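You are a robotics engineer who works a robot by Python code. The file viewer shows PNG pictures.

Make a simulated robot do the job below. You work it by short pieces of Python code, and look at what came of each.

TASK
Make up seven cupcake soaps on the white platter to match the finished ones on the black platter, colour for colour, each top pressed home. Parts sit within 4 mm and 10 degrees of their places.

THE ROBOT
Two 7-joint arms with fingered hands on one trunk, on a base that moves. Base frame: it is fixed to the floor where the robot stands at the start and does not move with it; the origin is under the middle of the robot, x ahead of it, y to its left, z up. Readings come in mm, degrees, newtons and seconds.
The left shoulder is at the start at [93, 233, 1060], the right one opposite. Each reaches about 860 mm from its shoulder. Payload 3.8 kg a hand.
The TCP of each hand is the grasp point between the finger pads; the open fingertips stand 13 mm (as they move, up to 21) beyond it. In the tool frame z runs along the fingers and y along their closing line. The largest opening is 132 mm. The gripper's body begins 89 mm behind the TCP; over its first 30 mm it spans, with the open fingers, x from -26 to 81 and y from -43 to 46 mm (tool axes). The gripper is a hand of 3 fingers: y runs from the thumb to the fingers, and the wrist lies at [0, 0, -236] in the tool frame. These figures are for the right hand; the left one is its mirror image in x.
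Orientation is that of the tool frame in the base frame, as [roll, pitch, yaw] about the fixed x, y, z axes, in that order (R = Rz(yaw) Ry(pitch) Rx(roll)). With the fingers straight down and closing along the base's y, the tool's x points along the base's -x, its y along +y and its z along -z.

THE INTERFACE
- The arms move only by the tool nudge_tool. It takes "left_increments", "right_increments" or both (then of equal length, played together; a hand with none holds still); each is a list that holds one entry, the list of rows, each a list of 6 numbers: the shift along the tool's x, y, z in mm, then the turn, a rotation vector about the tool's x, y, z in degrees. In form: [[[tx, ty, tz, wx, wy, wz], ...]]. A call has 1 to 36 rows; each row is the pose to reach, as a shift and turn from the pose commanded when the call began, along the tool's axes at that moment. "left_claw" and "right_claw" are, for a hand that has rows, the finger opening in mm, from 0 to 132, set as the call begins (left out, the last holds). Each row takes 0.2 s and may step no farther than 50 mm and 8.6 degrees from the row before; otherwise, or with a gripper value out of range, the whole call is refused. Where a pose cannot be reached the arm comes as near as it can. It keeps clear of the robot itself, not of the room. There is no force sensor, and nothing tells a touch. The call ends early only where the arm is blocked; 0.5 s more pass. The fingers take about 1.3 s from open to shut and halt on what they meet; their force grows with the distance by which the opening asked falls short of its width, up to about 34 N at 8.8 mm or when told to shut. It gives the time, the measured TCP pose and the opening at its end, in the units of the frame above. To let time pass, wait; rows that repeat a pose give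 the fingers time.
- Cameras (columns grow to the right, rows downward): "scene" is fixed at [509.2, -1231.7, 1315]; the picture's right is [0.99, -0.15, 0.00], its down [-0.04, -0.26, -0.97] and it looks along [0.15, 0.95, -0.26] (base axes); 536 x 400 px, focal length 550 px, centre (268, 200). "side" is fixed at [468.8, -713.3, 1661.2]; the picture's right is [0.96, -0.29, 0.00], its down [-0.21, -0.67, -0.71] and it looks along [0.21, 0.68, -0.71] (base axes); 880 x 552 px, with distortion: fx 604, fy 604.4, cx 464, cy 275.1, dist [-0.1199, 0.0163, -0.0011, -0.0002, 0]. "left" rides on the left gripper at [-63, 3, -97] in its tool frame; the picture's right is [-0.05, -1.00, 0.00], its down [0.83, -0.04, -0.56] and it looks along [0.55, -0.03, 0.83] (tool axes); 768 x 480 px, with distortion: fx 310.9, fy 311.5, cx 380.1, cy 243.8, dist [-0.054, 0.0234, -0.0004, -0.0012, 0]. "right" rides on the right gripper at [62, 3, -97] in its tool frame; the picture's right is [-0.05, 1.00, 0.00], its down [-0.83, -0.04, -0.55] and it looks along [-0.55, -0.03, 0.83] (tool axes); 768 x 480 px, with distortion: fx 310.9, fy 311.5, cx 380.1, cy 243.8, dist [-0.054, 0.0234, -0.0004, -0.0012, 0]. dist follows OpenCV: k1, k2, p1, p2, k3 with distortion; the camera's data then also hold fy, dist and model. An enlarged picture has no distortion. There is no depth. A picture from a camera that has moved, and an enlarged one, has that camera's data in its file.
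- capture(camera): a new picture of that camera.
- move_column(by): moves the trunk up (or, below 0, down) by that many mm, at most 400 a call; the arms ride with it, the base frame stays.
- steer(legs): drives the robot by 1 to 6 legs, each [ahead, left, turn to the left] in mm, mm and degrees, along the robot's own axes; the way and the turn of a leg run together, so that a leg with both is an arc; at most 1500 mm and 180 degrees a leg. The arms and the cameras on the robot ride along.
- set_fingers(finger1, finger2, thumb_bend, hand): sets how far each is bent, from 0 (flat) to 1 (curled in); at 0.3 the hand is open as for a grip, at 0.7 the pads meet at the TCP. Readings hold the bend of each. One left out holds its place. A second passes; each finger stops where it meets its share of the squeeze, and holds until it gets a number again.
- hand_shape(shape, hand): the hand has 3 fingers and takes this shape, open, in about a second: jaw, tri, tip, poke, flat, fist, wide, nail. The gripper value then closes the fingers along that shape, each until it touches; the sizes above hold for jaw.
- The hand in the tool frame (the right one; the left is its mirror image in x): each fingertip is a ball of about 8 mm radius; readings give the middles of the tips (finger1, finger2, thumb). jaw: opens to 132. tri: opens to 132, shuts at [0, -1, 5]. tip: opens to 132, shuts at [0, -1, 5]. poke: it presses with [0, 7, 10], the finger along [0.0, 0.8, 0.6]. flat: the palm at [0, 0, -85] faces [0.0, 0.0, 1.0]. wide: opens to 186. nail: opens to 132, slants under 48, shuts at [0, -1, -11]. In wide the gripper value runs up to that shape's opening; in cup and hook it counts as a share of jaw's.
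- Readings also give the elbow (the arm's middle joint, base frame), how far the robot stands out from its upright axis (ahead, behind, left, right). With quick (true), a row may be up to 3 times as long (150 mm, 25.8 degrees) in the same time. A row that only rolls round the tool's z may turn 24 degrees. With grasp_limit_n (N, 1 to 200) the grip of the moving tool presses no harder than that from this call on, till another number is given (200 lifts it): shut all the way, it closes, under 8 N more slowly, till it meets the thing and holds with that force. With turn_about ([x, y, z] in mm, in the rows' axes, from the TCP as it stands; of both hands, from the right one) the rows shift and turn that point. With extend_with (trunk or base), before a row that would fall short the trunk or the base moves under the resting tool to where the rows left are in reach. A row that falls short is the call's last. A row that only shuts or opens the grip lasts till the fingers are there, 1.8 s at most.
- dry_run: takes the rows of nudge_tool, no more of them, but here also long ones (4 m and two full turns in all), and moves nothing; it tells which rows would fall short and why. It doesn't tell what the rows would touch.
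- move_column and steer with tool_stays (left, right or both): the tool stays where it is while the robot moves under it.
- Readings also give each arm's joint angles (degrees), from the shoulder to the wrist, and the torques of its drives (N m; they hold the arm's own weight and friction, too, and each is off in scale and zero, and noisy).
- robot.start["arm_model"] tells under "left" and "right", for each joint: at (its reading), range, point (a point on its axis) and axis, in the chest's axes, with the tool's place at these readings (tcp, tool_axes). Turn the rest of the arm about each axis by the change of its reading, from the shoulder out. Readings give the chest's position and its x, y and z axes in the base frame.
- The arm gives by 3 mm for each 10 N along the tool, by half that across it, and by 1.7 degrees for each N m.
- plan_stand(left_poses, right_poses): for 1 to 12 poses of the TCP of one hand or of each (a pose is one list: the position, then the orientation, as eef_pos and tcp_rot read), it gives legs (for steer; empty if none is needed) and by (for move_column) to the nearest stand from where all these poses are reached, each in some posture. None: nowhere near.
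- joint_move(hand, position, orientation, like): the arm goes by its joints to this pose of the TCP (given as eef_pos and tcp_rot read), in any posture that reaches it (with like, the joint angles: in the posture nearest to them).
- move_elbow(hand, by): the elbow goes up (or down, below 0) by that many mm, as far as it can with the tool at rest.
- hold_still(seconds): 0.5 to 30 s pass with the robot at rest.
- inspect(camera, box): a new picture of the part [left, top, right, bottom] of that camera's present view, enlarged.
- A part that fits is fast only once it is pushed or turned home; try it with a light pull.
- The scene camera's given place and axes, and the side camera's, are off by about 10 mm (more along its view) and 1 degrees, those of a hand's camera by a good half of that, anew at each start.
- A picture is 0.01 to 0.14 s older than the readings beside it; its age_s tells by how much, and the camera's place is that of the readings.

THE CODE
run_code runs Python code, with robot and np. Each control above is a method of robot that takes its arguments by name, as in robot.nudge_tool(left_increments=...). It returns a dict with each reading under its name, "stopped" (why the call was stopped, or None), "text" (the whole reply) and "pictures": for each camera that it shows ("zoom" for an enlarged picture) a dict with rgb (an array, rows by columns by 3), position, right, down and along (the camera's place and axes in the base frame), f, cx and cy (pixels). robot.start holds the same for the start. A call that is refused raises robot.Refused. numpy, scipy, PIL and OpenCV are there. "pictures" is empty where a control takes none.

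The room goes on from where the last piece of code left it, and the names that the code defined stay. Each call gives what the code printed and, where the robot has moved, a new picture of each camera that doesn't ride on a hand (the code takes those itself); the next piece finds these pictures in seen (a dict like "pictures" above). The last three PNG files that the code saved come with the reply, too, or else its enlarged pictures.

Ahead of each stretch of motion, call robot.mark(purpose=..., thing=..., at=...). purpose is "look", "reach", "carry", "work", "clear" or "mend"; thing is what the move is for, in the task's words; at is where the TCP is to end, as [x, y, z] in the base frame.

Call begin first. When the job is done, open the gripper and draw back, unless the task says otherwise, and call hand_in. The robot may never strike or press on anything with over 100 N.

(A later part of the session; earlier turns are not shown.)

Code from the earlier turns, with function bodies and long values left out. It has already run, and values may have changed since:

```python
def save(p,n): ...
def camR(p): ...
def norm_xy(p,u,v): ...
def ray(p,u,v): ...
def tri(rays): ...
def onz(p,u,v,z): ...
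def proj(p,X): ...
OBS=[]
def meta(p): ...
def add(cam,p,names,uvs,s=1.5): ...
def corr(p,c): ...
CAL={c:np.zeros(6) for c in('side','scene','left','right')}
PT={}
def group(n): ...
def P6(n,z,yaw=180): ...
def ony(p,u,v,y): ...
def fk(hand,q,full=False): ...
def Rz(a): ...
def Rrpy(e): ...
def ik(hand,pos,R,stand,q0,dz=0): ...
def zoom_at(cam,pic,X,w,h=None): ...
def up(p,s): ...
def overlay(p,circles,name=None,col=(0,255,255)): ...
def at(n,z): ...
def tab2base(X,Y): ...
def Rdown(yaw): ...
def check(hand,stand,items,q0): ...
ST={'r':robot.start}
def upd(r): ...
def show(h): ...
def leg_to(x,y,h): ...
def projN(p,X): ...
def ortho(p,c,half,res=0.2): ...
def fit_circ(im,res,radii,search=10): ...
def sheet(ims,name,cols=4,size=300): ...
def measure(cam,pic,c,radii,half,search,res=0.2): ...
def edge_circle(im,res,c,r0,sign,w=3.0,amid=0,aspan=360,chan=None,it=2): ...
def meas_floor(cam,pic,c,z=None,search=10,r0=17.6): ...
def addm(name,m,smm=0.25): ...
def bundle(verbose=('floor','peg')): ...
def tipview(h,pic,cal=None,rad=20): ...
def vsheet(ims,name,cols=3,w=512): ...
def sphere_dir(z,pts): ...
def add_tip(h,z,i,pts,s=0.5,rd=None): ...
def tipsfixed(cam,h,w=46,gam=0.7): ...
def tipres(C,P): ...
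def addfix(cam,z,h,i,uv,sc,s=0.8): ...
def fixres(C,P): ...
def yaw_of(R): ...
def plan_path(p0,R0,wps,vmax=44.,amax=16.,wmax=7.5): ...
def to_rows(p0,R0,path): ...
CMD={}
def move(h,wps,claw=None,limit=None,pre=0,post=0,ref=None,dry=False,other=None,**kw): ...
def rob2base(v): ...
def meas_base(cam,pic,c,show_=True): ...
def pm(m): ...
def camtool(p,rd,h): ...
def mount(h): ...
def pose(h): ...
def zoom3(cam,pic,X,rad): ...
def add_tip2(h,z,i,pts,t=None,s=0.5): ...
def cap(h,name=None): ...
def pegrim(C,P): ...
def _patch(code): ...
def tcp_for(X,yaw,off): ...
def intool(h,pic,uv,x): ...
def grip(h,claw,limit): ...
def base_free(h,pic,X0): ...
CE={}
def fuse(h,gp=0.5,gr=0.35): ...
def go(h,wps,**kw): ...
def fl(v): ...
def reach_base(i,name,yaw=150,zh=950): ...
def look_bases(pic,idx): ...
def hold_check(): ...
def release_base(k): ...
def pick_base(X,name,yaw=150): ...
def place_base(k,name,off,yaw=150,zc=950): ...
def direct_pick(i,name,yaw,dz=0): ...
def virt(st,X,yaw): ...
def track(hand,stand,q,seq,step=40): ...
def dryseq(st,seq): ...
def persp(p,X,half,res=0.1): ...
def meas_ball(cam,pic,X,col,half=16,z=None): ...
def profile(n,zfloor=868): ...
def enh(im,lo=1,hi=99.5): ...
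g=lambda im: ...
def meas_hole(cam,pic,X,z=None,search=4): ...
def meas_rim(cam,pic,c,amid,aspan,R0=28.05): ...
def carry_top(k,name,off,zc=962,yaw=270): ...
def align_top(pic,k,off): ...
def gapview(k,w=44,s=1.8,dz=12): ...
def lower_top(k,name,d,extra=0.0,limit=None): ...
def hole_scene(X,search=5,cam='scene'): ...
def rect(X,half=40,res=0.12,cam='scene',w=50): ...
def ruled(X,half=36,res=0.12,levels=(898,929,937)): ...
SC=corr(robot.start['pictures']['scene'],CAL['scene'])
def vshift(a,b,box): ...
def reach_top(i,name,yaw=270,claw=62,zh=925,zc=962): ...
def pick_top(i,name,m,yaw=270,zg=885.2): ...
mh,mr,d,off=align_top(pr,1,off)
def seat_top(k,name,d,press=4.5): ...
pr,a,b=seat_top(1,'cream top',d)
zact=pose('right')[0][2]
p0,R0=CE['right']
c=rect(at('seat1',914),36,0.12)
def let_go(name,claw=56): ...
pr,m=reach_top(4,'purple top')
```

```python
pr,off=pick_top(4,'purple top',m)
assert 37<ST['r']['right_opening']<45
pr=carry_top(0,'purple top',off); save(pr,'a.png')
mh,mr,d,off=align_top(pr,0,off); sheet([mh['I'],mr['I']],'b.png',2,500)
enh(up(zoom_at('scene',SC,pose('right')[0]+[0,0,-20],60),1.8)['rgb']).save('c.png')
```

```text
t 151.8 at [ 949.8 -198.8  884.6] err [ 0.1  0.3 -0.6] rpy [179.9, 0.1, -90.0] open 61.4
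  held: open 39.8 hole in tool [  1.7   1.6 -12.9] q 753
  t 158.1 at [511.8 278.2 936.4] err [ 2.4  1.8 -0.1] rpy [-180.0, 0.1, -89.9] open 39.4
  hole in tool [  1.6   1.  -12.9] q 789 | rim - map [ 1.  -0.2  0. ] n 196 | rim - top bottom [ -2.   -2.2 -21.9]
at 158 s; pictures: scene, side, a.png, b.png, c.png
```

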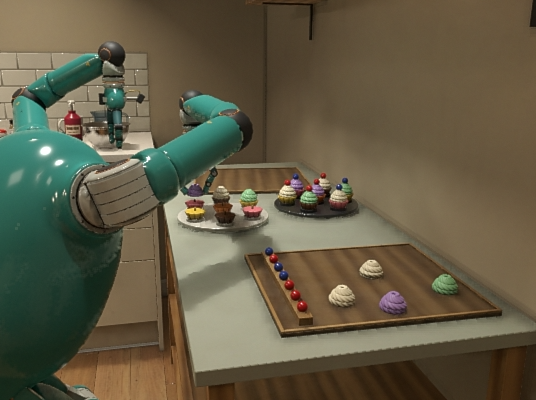

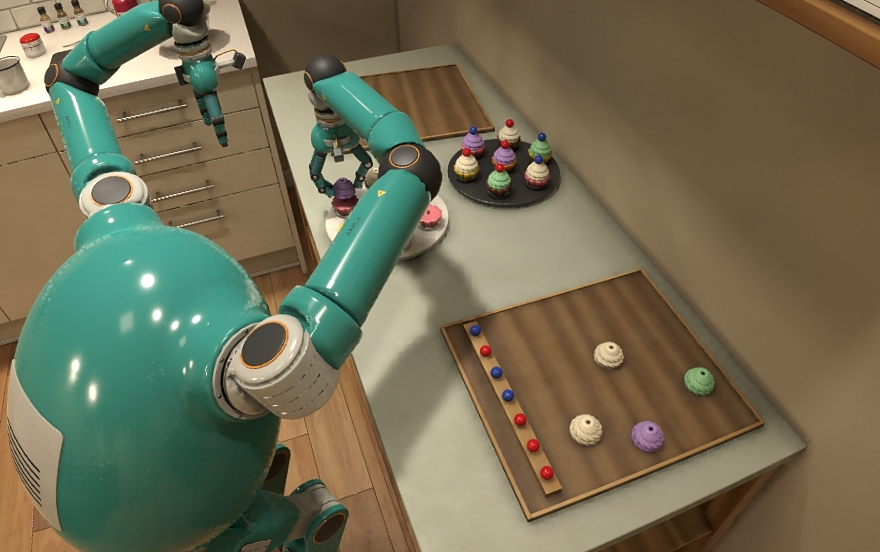

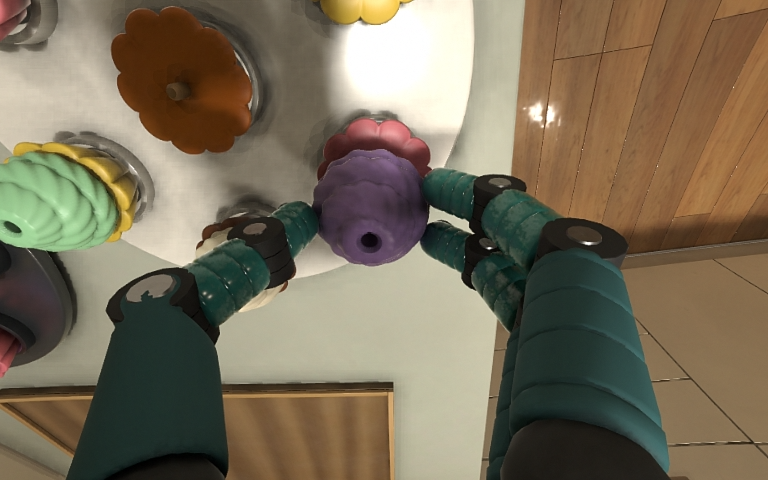

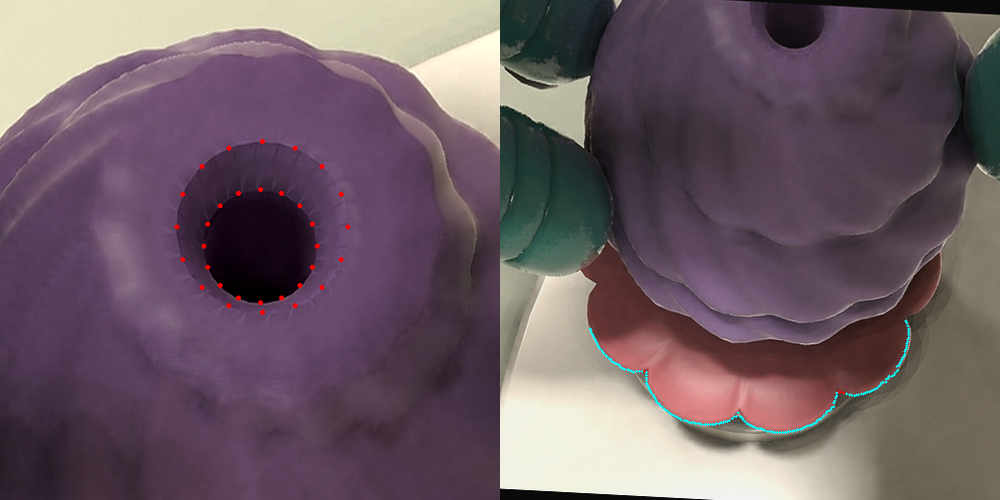

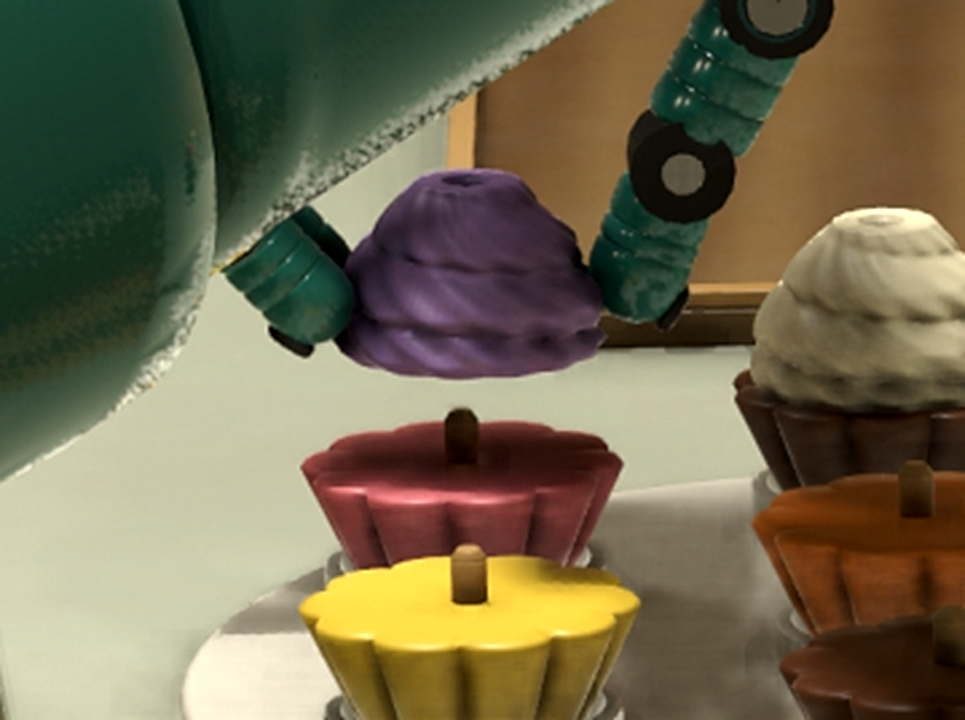

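```python
addm('seat0',mr,0.5)
pr,a,b=seat_top(0,'purple top',d); save(pr,'a.png')
sheet([enh(a),enh(b),ruled(at('seat1',914))],'b.png',3,520)
```

```text
lowered to [509.3 275.8 916.2] aim [508.6 275.  915.4] torque [15.56, 4.58, 5.55]
  pressed to [508.7 275.1 914.7] aim [508.6 275.  910.1] torque [12.74, 3.01, 3.66] open 39.6
  top moved dx -0.12 dz -0.12 (q 0.93)
at 162 s; pictures: scene, side, a.png, b.png
```

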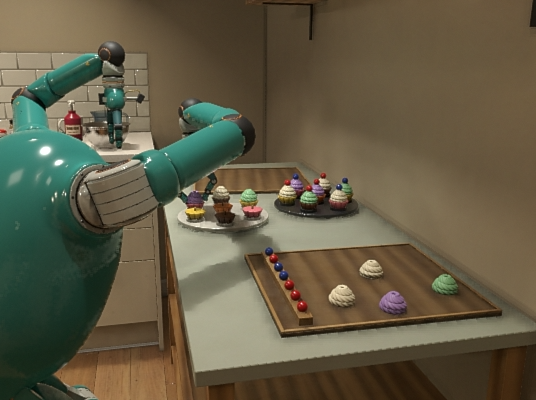

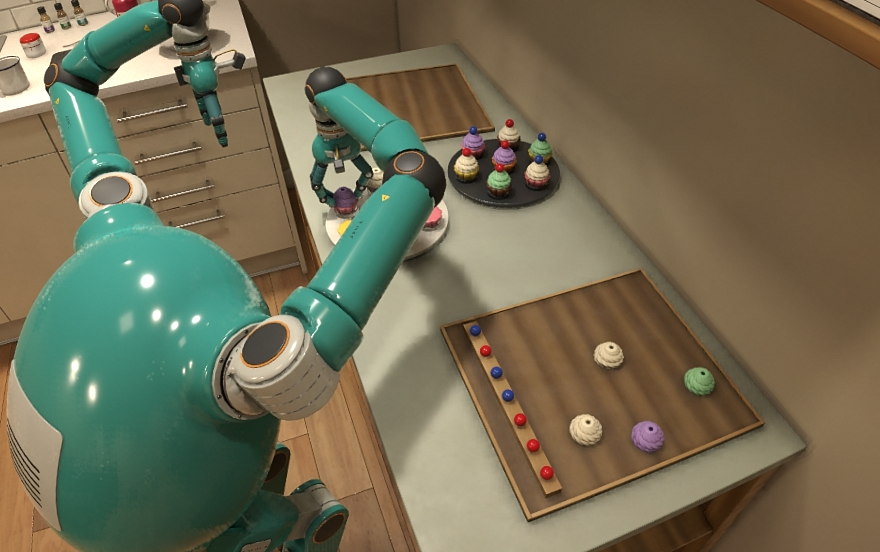

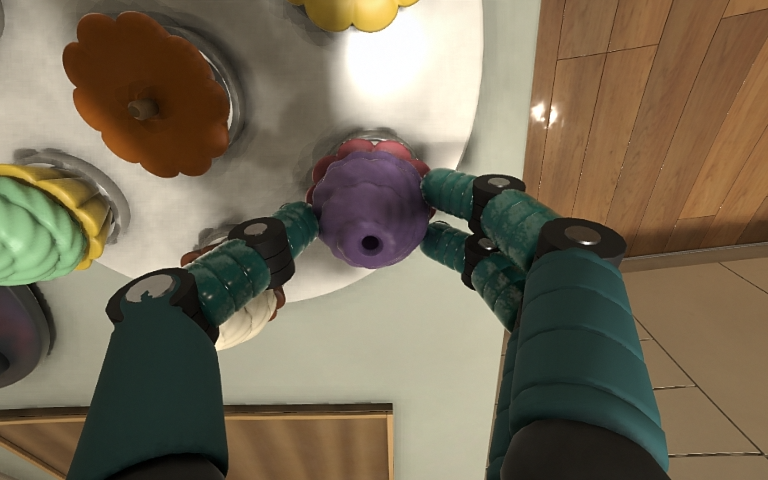

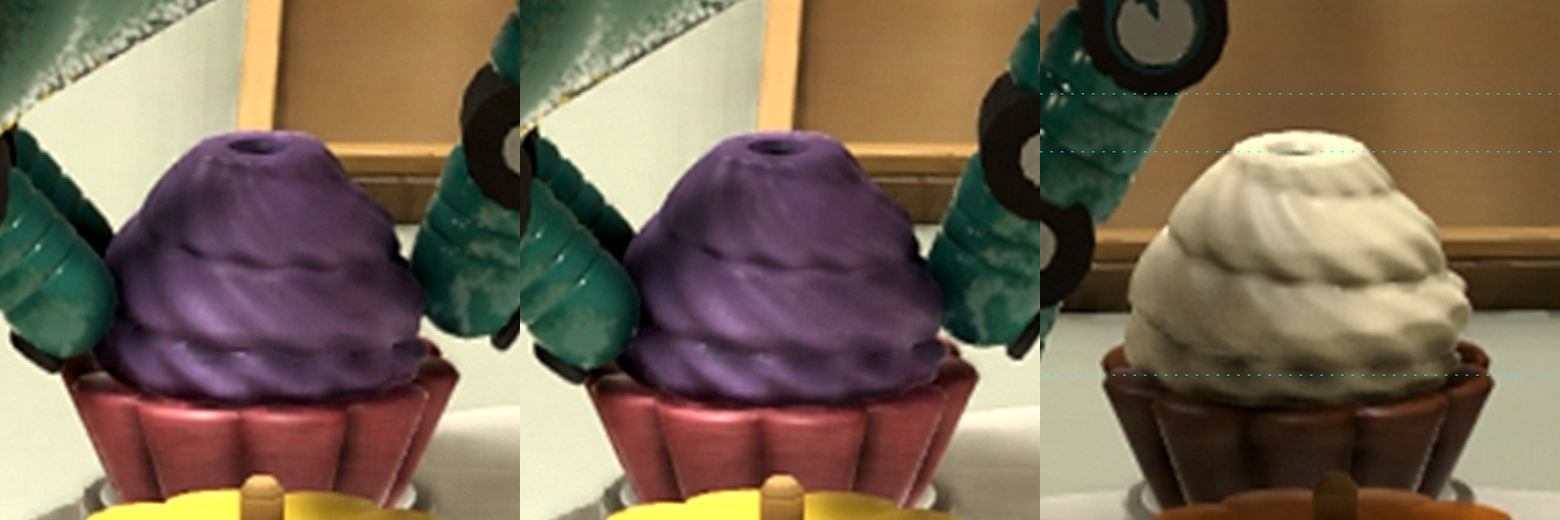

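```python
def fetch_top(i,k,name,yaw=270):
    pic,m=reach_top(i,name,yaw); assert np.linalg.norm(m['X']-PT['top%d'%i])<4 and m['n']>450
    addm('top%d'%i,m)
    pic,off=pick_top(i,name,m,yaw); assert 37<ST['r']['right_opening']<45
    pic=carry_top(k,name,off); save(pic,'a.png')
    mh,mr,d,off=align_top(pic,k,off); sheet([mh['I'],mr['I'],enh(rect(pose('right')[0]+[0,0,-18],40,0.15,w=56))],'b.png',3,500)
    return d,mh,mr
let_go('purple top')
d,mh,mr=fetch_top(6,6,'purple top')
```

```text
t 167.8 at [ 847.  -371.5  926.3] err [-4.1 -0.8  1.3] rpy [179.8, 0.1, -89.9] open 61.6
  hole - map [-1.4  1.1  0. ] q 802
  t 169.0 at [ 850.3 -370.4  886. ] err [-0.4 -1.   0.8] rpy [179.8, 0.1, -90.0] open 61.6
  held: open 40.5 hole in tool [  0.1   1.4 -11. ] q 825
  t 175.4 at [587.5 231.4 935. ] err [ 1.7  0.4 -3.4] rpy [-179.8, -0.2, -90.3] open 0.0
  hole in tool [ -3.4   1.5 -11. ] q 147 | rim - map [-0.5 -0.1  0. ] n 189 | rim - top bottom [ -2.2  -3.9 -18.6]
at 178 s; pictures: scene, side, a.png, b.png
```

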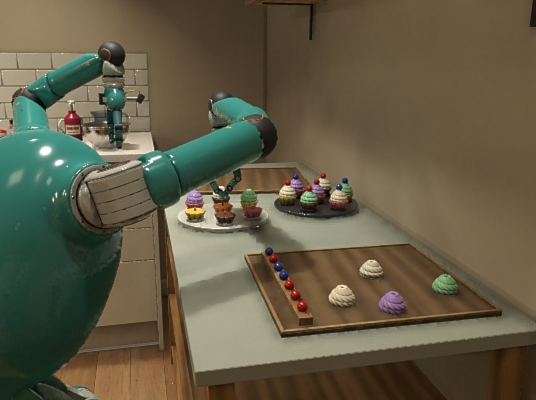

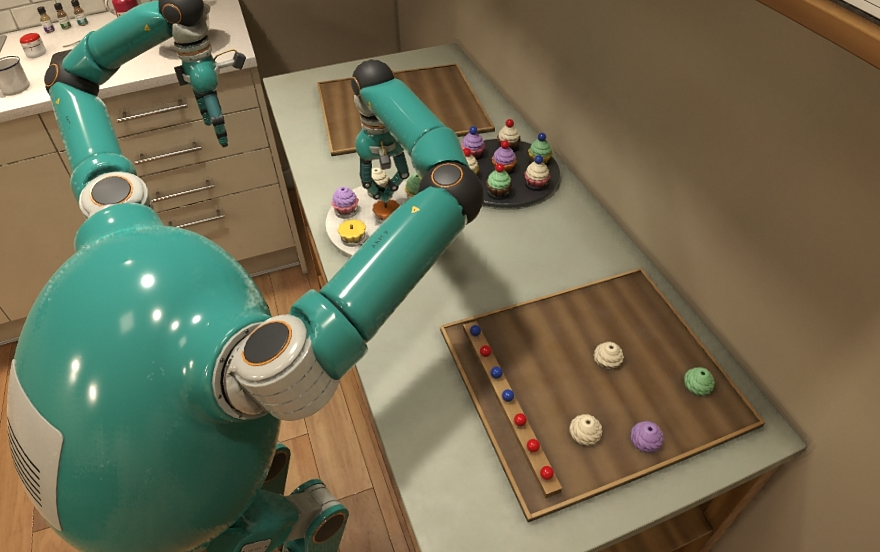

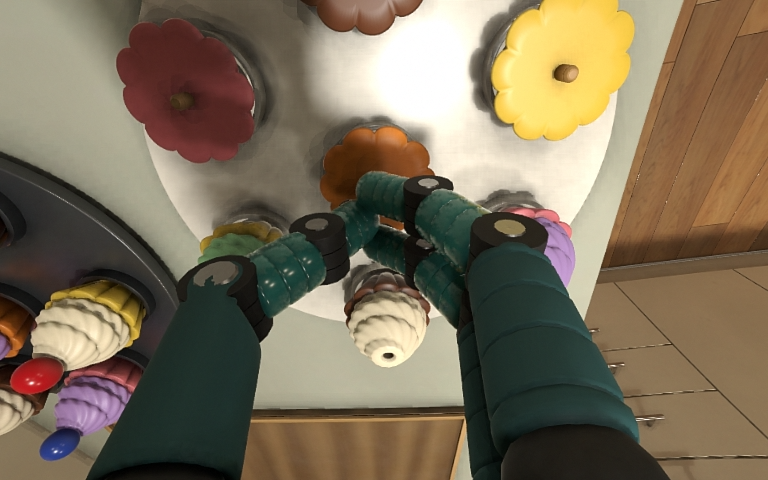

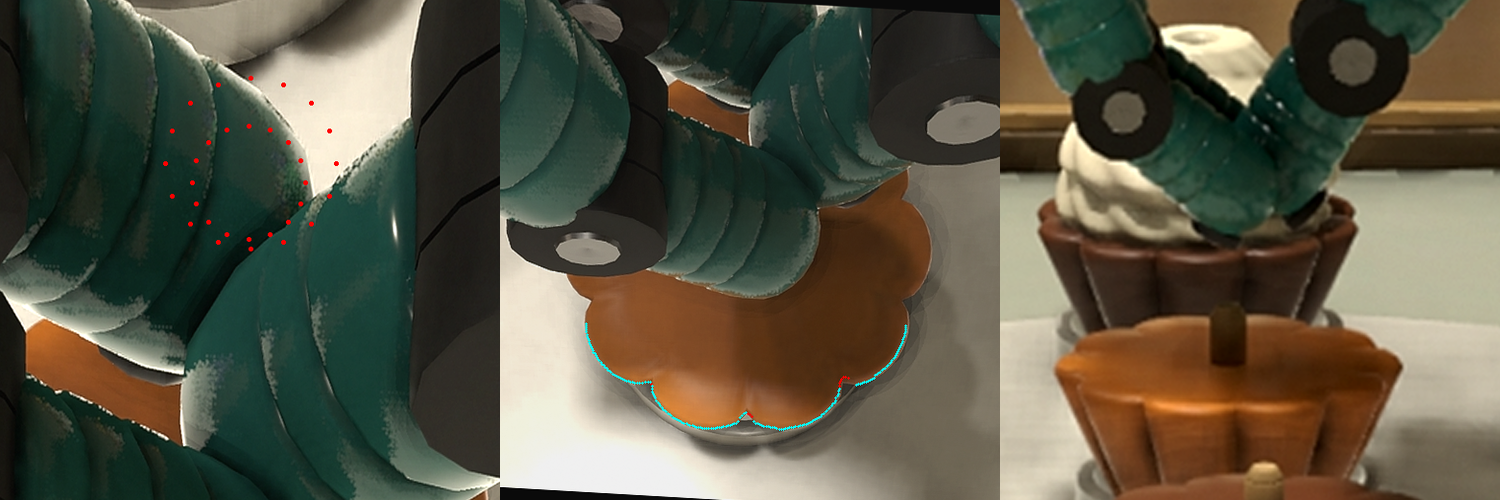

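```python
OBS[:]=[o for o in OBS if o[4]!='top6' or True]
def pick_top(i,name,m,yaw=270,zg=883.9):
    p,R=pose('right'); p0,R0=CE['right']; G=tcp_for([m['X'][0],m['X'][1],zg],yaw,[0,0.8,0]); G[:2]+=0.5*(p0-p)[:2]; G[2]+=0.5*(p0-p)[2]
    robot.mark(purpose=PURP,thing=name,at=fl(G))
    go('right',[dict(p=G+[0,0,18],yaw=yaw),dict(p=G,v=10)])
    z=pose('right')[0][2]
    if z>885.1:
        p0,R0=CMD['right']; CE['right']=CMD['right']; go('right',[dict(p=p0-[0,0,z-884.0],R=R0,v=3)])
    grip('right',0,5); pic=cap('right'); p,R=pose('right'); mh=meas_hole('right',pic,m['X']); off=R.T@(mh['X']-p)
    print('  held: open',ST['r']['right_opening'],'hole in tool',off,'q %.0f'%mh['n']); return pic,off
PURP='mend'
p0=CE['right'][0]; X=tcp_for(at('top6',925),270,[0,0.8,0])
robot.mark(purpose='mend',thing='purple top that slipped',at=fl([X[0],X[1],884]))
pr=go('right',[dict(p=[p0[0],p0[1],962],yaw=270,v=22,r=25),dict(p=[X[0],X[1],948],r=18),dict(p=X,v=16)],claw=62,limit=12); save(pr,'a.png')
m=meas_hole('right',pr,PT['top6'],search=8); print(m['X']-PT['top6'],m['n']); m['I'].save('b.png')
```

```text
t 183.0 at [ 849.5 -370.   924.2] err [-1.6  0.7 -0.8] rpy [-179.8, -0.2, -90.2] open 61.6
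[-1.9  0.6  0. ] 799.3379836573308
at 183 s; pictures: scene, side, a.png, b.png
```

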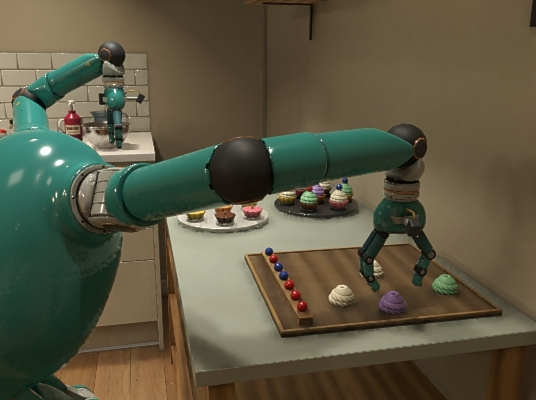

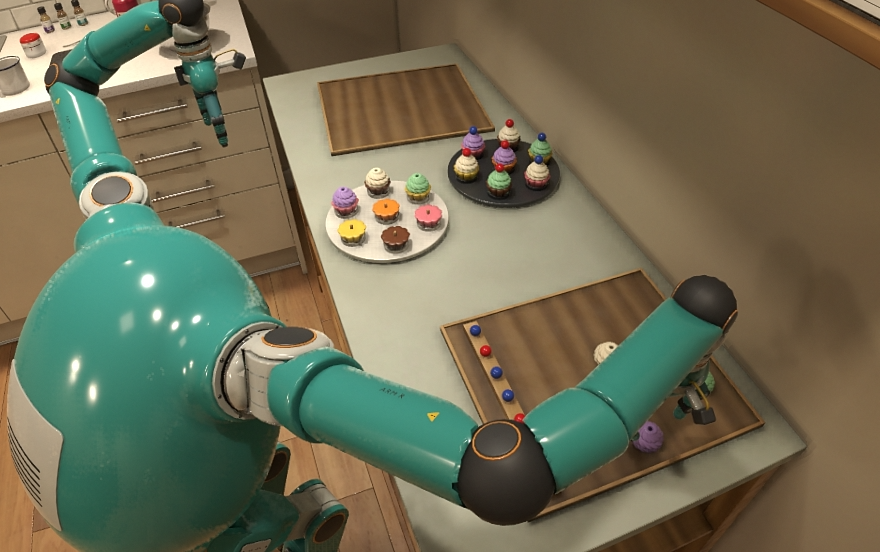

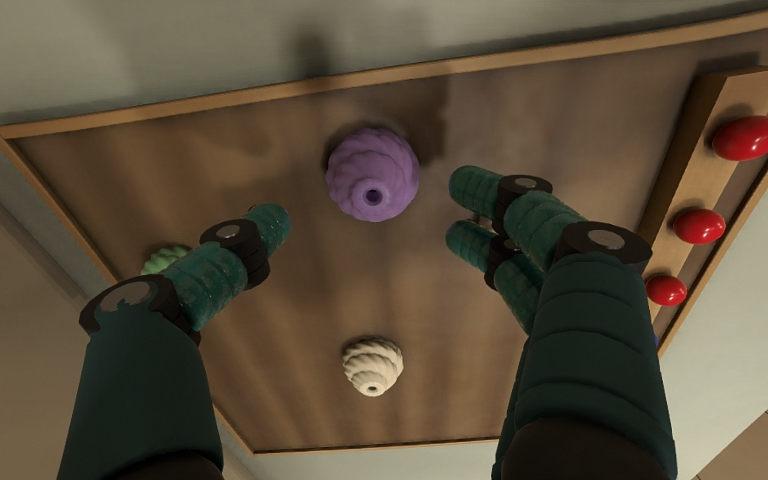

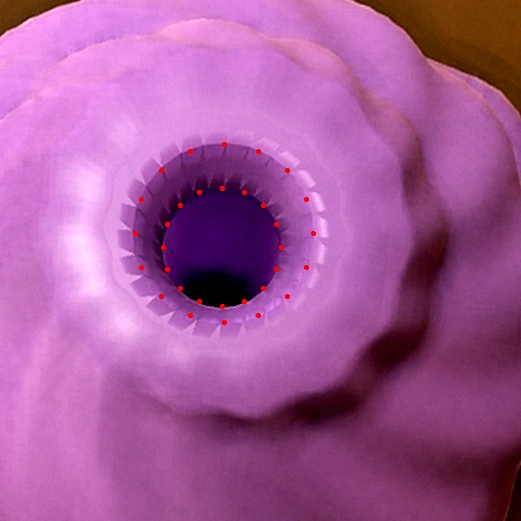

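```python
pr,off=pick_top(6,'purple top',m); PURP='reach'
def lift_check(k,name,off):
    p0,R0=CE['right']; robot.mark(purpose='carry',thing=name,at=fl(at('seat%d'%k,915)))
    pic=go('right',[dict(p=p0+[0,0,12],R=R0,v=7)]); p,R=pose('right'); mh=meas_hole('right',pic,p+R@off,search=8); o=R.T@(mh['X']-p); print('  lifted: hole in tool',o,'q %.0f'%mh['n'])
    return pic,(np.linalg.norm(o-off)<1.5 and ST['r']['right_opening']>37)
pr,ok=lift_check(6,'purple top',off); save(pr,'a.png'); assert ok
pr=carry_top(6,'purple top',off); save(pr,'a.png')
mh,mr,d,off=align_top(pr,6,off); sheet([mh['I'],mr['I'],enh(rect(pose('right')[0]+[0,0,-18],40,0.15,w=56))],'b.png',3,500)
```

```text
t 184.2 at [ 849.2 -370.5  884.8] err [-0.3 -0.2  0.7] rpy [-179.8, -0.2, -90.2] open 61.6
  held: open 39.8 hole in tool [ -0.5   0.7 -12.2] q 825
  t 186.9 at [ 849.1 -372.4  897.3] err [-0.3 -2.   0.9] rpy [-179.8, -0.2, -90.3] open 39.8
  lifted: hole in tool [ -0.4   0.9 -12.2] q 813
  t 191.8 at [585.7 230.2 937.4] err [ 0.5 -0.2  0.3] rpy [180.0, 0.2, -89.7] open 39.6
  hole in tool [ -0.6   0.5 -12.2] q 771 | rim - map [-0.3 -0.2  0. ] n 188 | rim - top bottom [ -1.   -0.2 -22.3]
at 192 s; pictures: scene, side, a.png, b.png
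```

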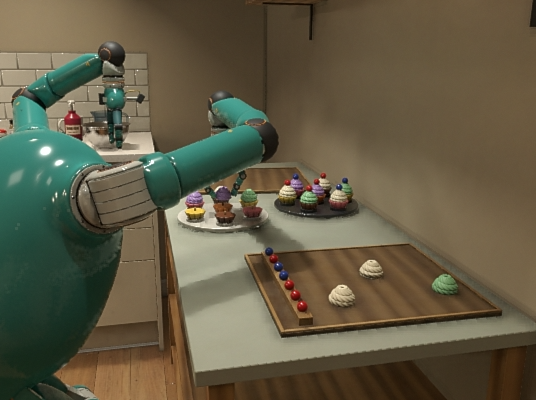

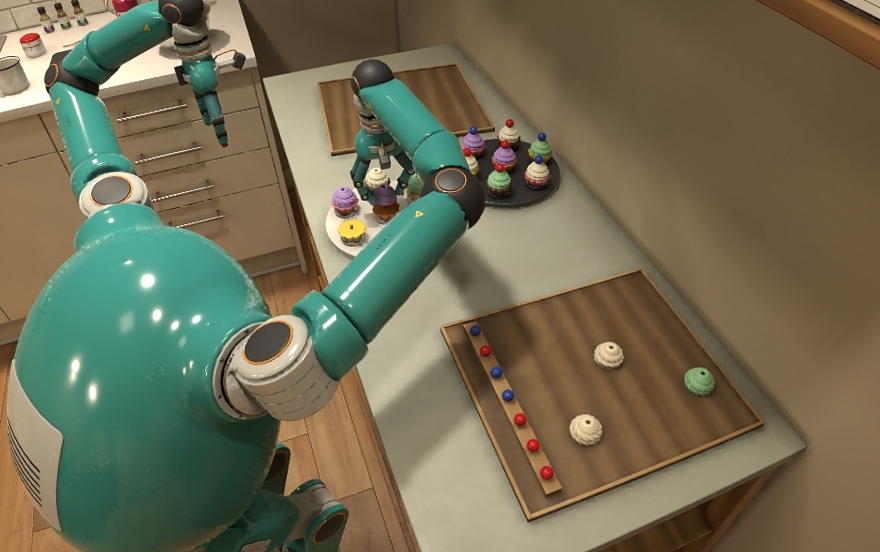

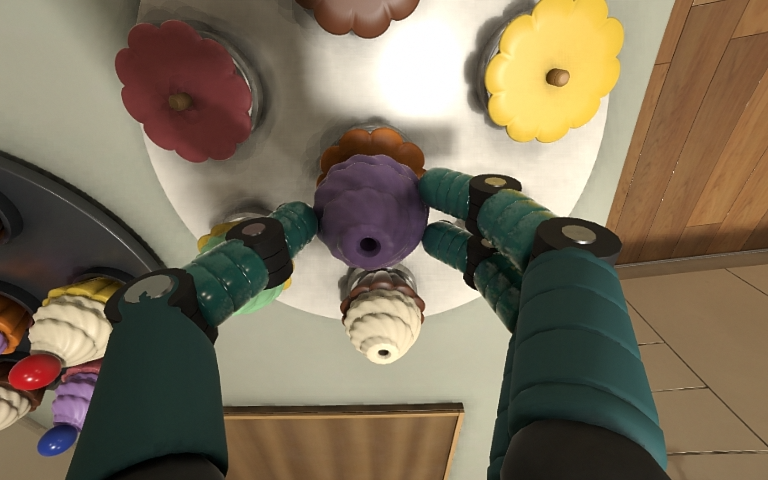

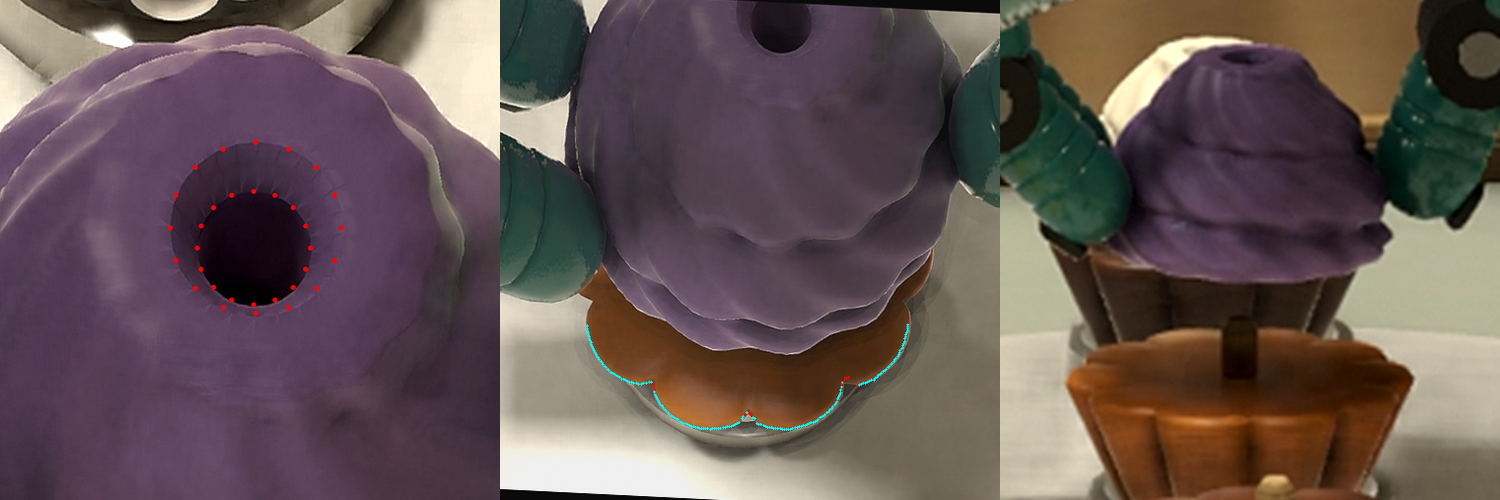

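```python
pr,a,b=seat_top(6,'purple top',d); save(pr,'a.png')
sheet([enh(a),enh(b),ruled(at('seat0',914))],'b.png',3,520)
```

```text
lowered to [585.2 230.7 917.7] aim [584.4 230.1 915.8] torque [16.59, 3.67, 6.05]
  pressed to [584.1 229.6 916.5] aim [584.4 230.1 910.5] torque [13.05, 3.18, 4.06] open 39.8
  top moved dx 0.12 dz -0.36 (q 0.88)
at 195 s; pictures: scene, side, a.png, b.png
```

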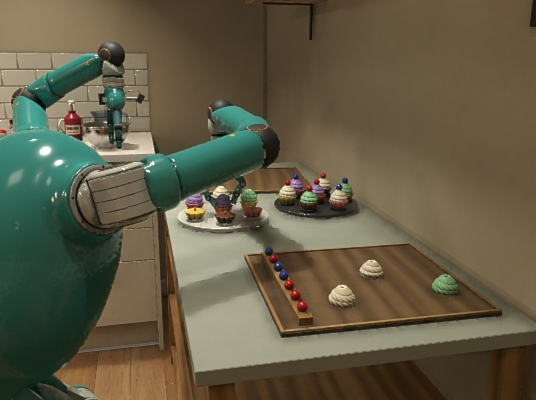

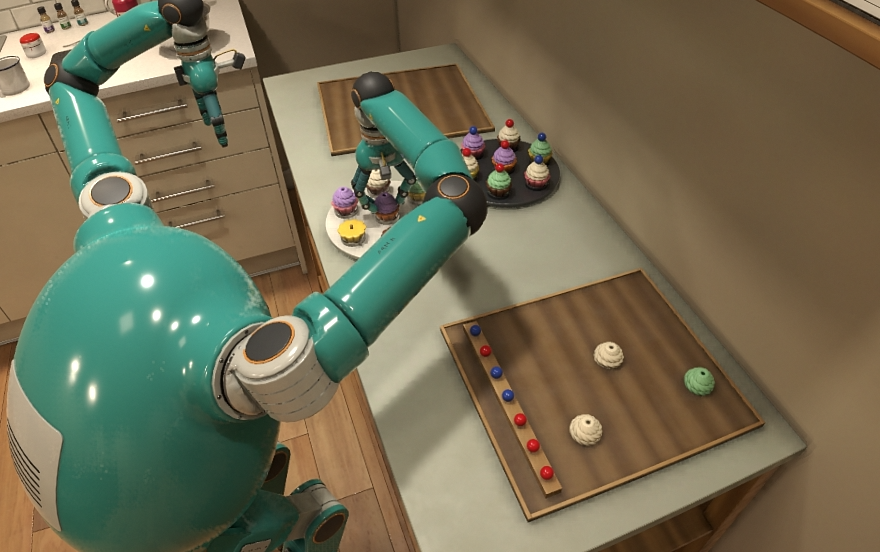

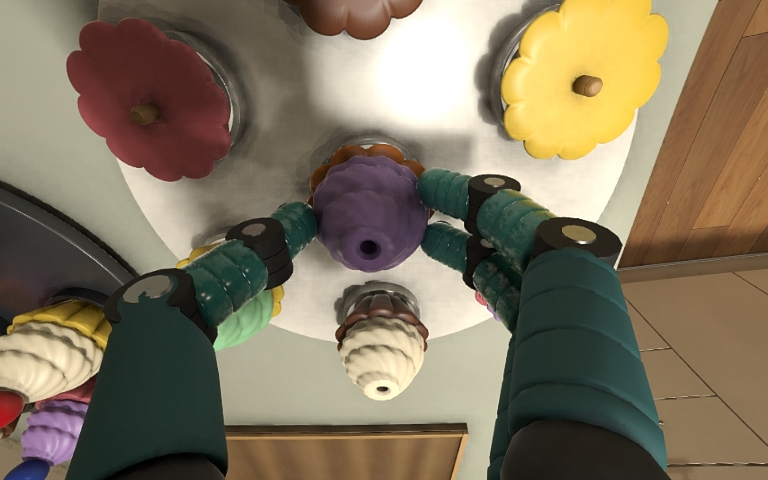

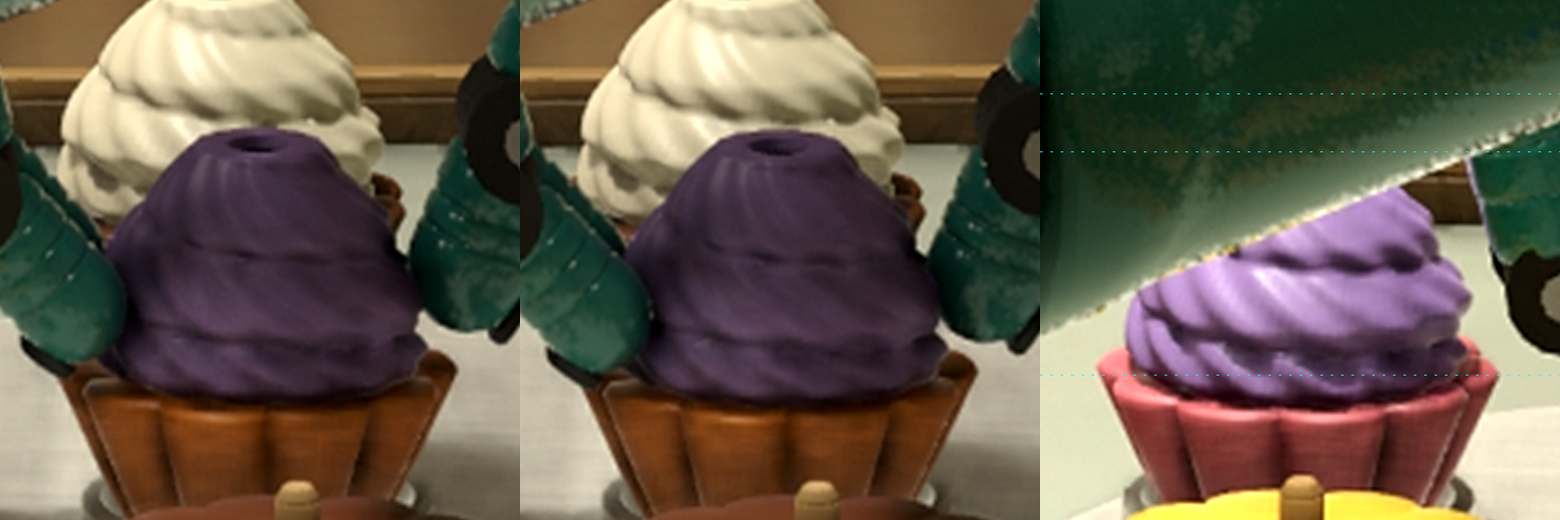

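```python
def fetch_top(i,k,name,yaw=270):
    pic,m=reach_top(i,name,yaw); assert np.linalg.norm(m['X']-PT['top%d'%i])<4 and m['n']>450
    addm('top%d'%i,m)
    pic,off=pick_top(i,name,m,yaw,883.5); assert 37<ST['r']['right_opening']<45
    if off[2]>-11.9:
        pic,ok=lift_check(k,name,off); assert ok
    pic=carry_top(k,name,off); save(pic,'a.png')
    mh,mr,d,off=align_top(pic,k,off); sheet([mh['I'],mr['I'],enh(rect(pose('right')[0]+[0,0,-18],40,0.15,w=56))],'b.png',3,500)
    return d,mh,mr
let_go('purple top')
d,mh,mr=fetch_top(2,3,'cream top')
```

```text
t 200.2 at [ 861.3 -217.1  925.8] err [0.6 0.4 0.8] rpy [179.9, 0.1, -89.8] open 61.1
  hole - map [-1.   0.1  0. ] q 691
  t 201.5 at [ 858.7 -217.3  885.5] err [-0.8  0.2  2.2] rpy [180.0, -0.2, -90.2] open 61.1
  t 202.1 at [ 858.7 -218.3  883.3] err [-0.7 -0.8  1.6] rpy [180.0, -0.2, -90.2] open 61.1
  held: open 41.7 hole in tool [  0.1   1.7 -14.1] q 600
  t 207.6 at [661.9 187.2 934.4] err [-0.6 -0.4 -0.9] rpy [180.0, -0.2, -90.2] open 41.0
  hole in tool [  0.1   1.7 -14.1] q 722 | rim - map [-0.1 -0.2  0. ] n 184 | rim - top bottom [  0.4   0.2 -21.1]
at 208 s; pictures: scene, side, a.png, b.png
```

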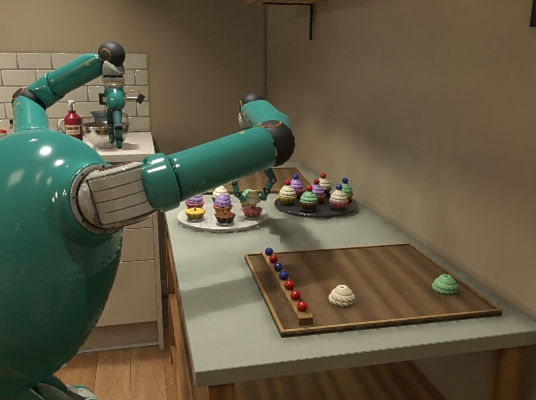

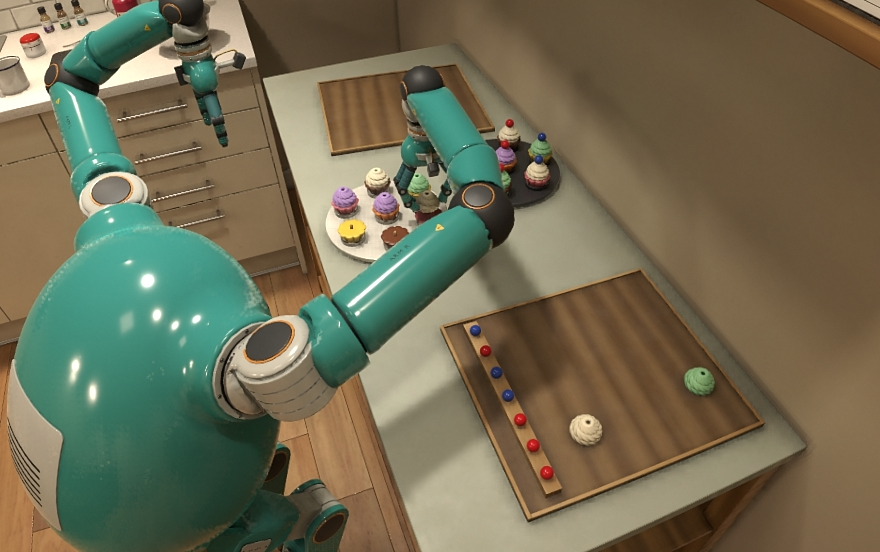

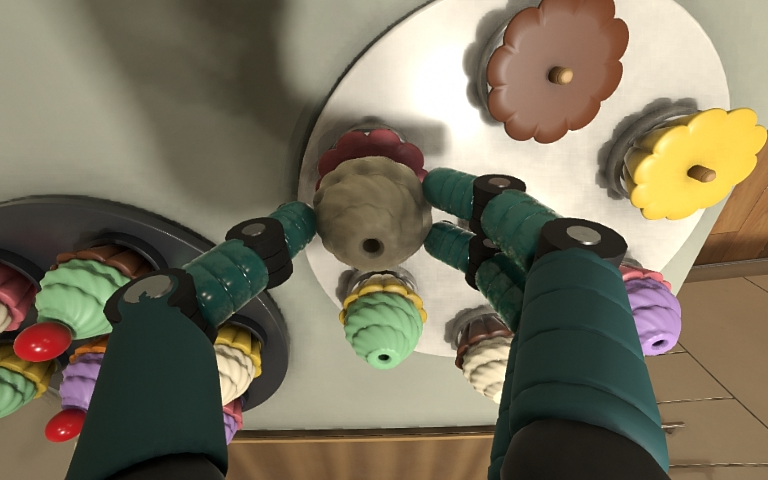

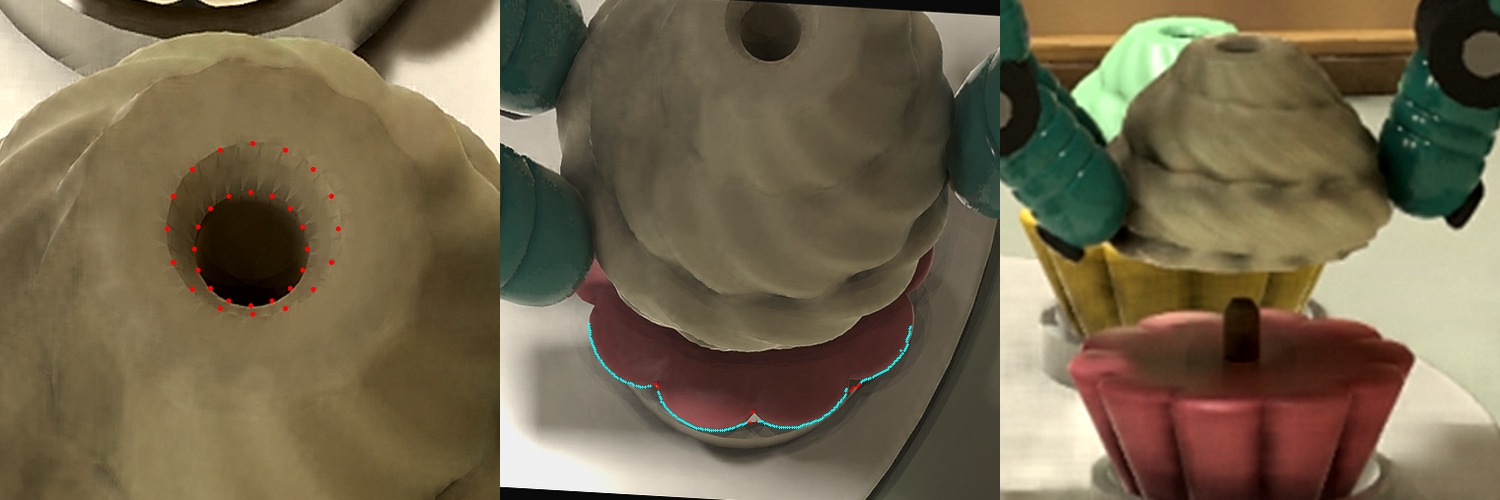

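```python
pr,a,b=seat_top(3,'cream top',d+[0,0.3,0.6]); save(pr,'a.png')
sheet([enh(a),enh(b),ruled(at('seat6',914))],'b.png',3,520)
```

```text
lowered to [662.2 188.3 915.6] aim [662.7 187.9 915.2] torque [17.41, 4.74, 6.68]
  pressed to [662.  188.1 913.7] aim [662.7 187.9 909.9] torque [13.76, 2.37, 4.67] open 41.0
  top moved dx -0.36 dz -1.20 (q 0.83)
at 211 s; pictures: scene, side, a.png, b.png
```

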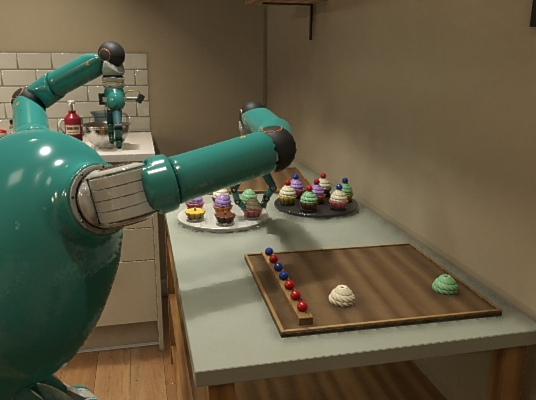

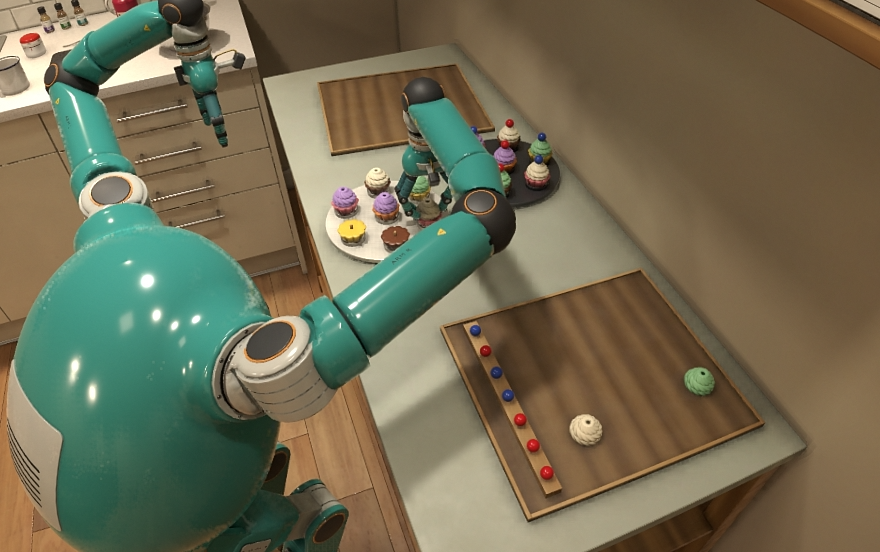

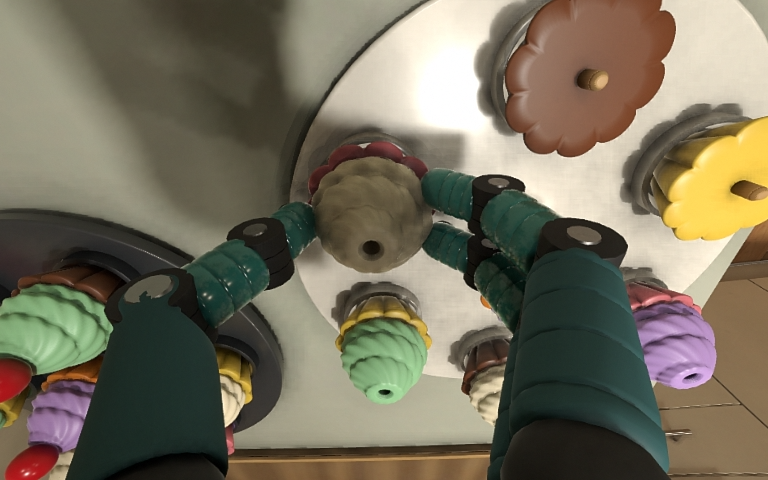

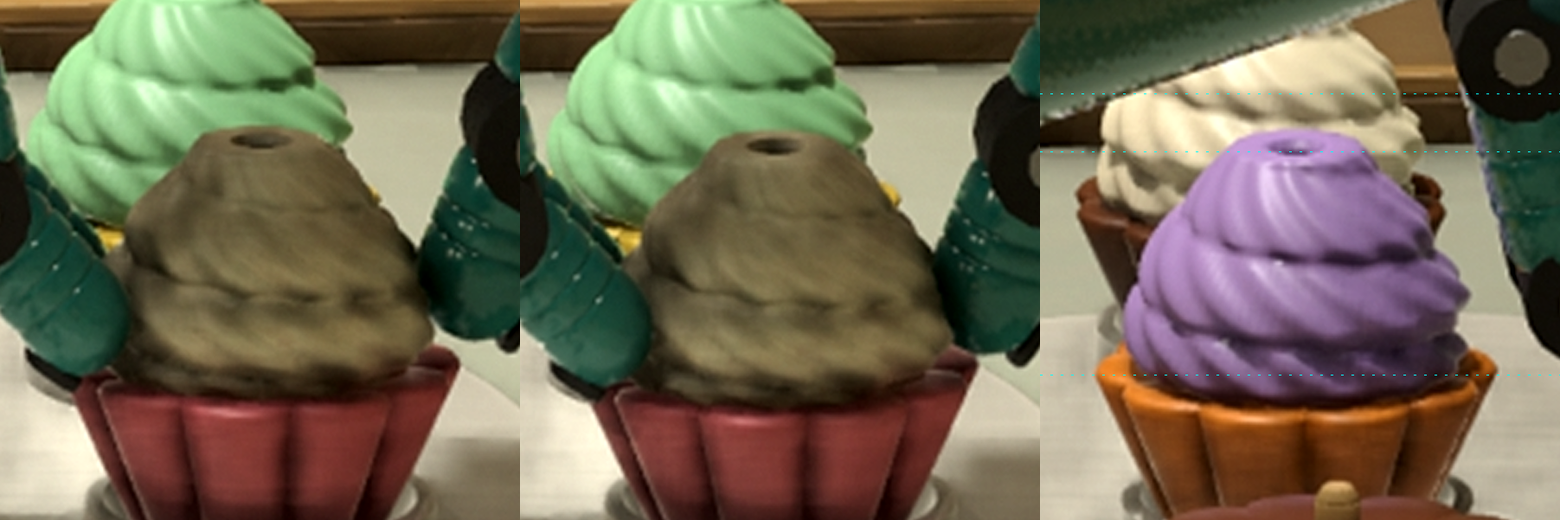

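```python
def pick_top(i,name,m,yaw=270,zg=883.5):
    p,R=pose('right'); p0,R0=CE['right']; G=tcp_for([m['X'][0],m['X'][1],zg],yaw,[0,0.8,0]); G+=0.5*(p0-p)
    robot.mark(purpose=PURP,thing=name,at=fl(G))
    go('right',[dict(p=G+[0,0,18],yaw=yaw),dict(p=G,v=10)])
    z=pose('right')[0][2]
    if z>885.8:
        p0,R0=CMD['right']; CE['right']=CMD['right']; go('right',[dict(p=p0-[0,0,z-884.3],R=R0,v=3)])
    grip('right',0,5); pic=cap('right'); p,R=pose('right'); mh=meas_hole('right',pic,m['X']); off=R.T@(mh['X']-p)
    print('  held: open',ST['r']['right_opening'],'hole in tool',off,'q %.0f'%mh['n']); return pic,off
let_go('cream top')
d,mh,mr=fetch_top(3,5,'cream top')
```

```text
t 216.2 at [ 769.  -332.9  925. ] err [ 1.1 -0.7 -0. ] rpy [179.8, -0.2, -90.2] open 61.3
  hole - map [-0.5 -0.4  0. ] q 701
  t 217.4 at [ 767.7 -331.9  883.8] err [0.7 0.4 0.3] rpy [179.9, -0.2, -90.2] open 61.3
  held: open 42.6 hole in tool [ -0.1   1.5 -13.4] q 713
  t 223.7 at [508.1 186.9 936.5] err [-1.6  0.7  0.5] rpy [-179.8, 0.0, -89.7] open 42.5
  hole in tool [ -0.5   1.1 -13.4] q 676 | rim - map [0.6 0.1 0. ] n 192 | rim - top bottom [  1.7  -0.9 -22.5]
at 224 s; pictures: scene, side, a.png, b.png
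```

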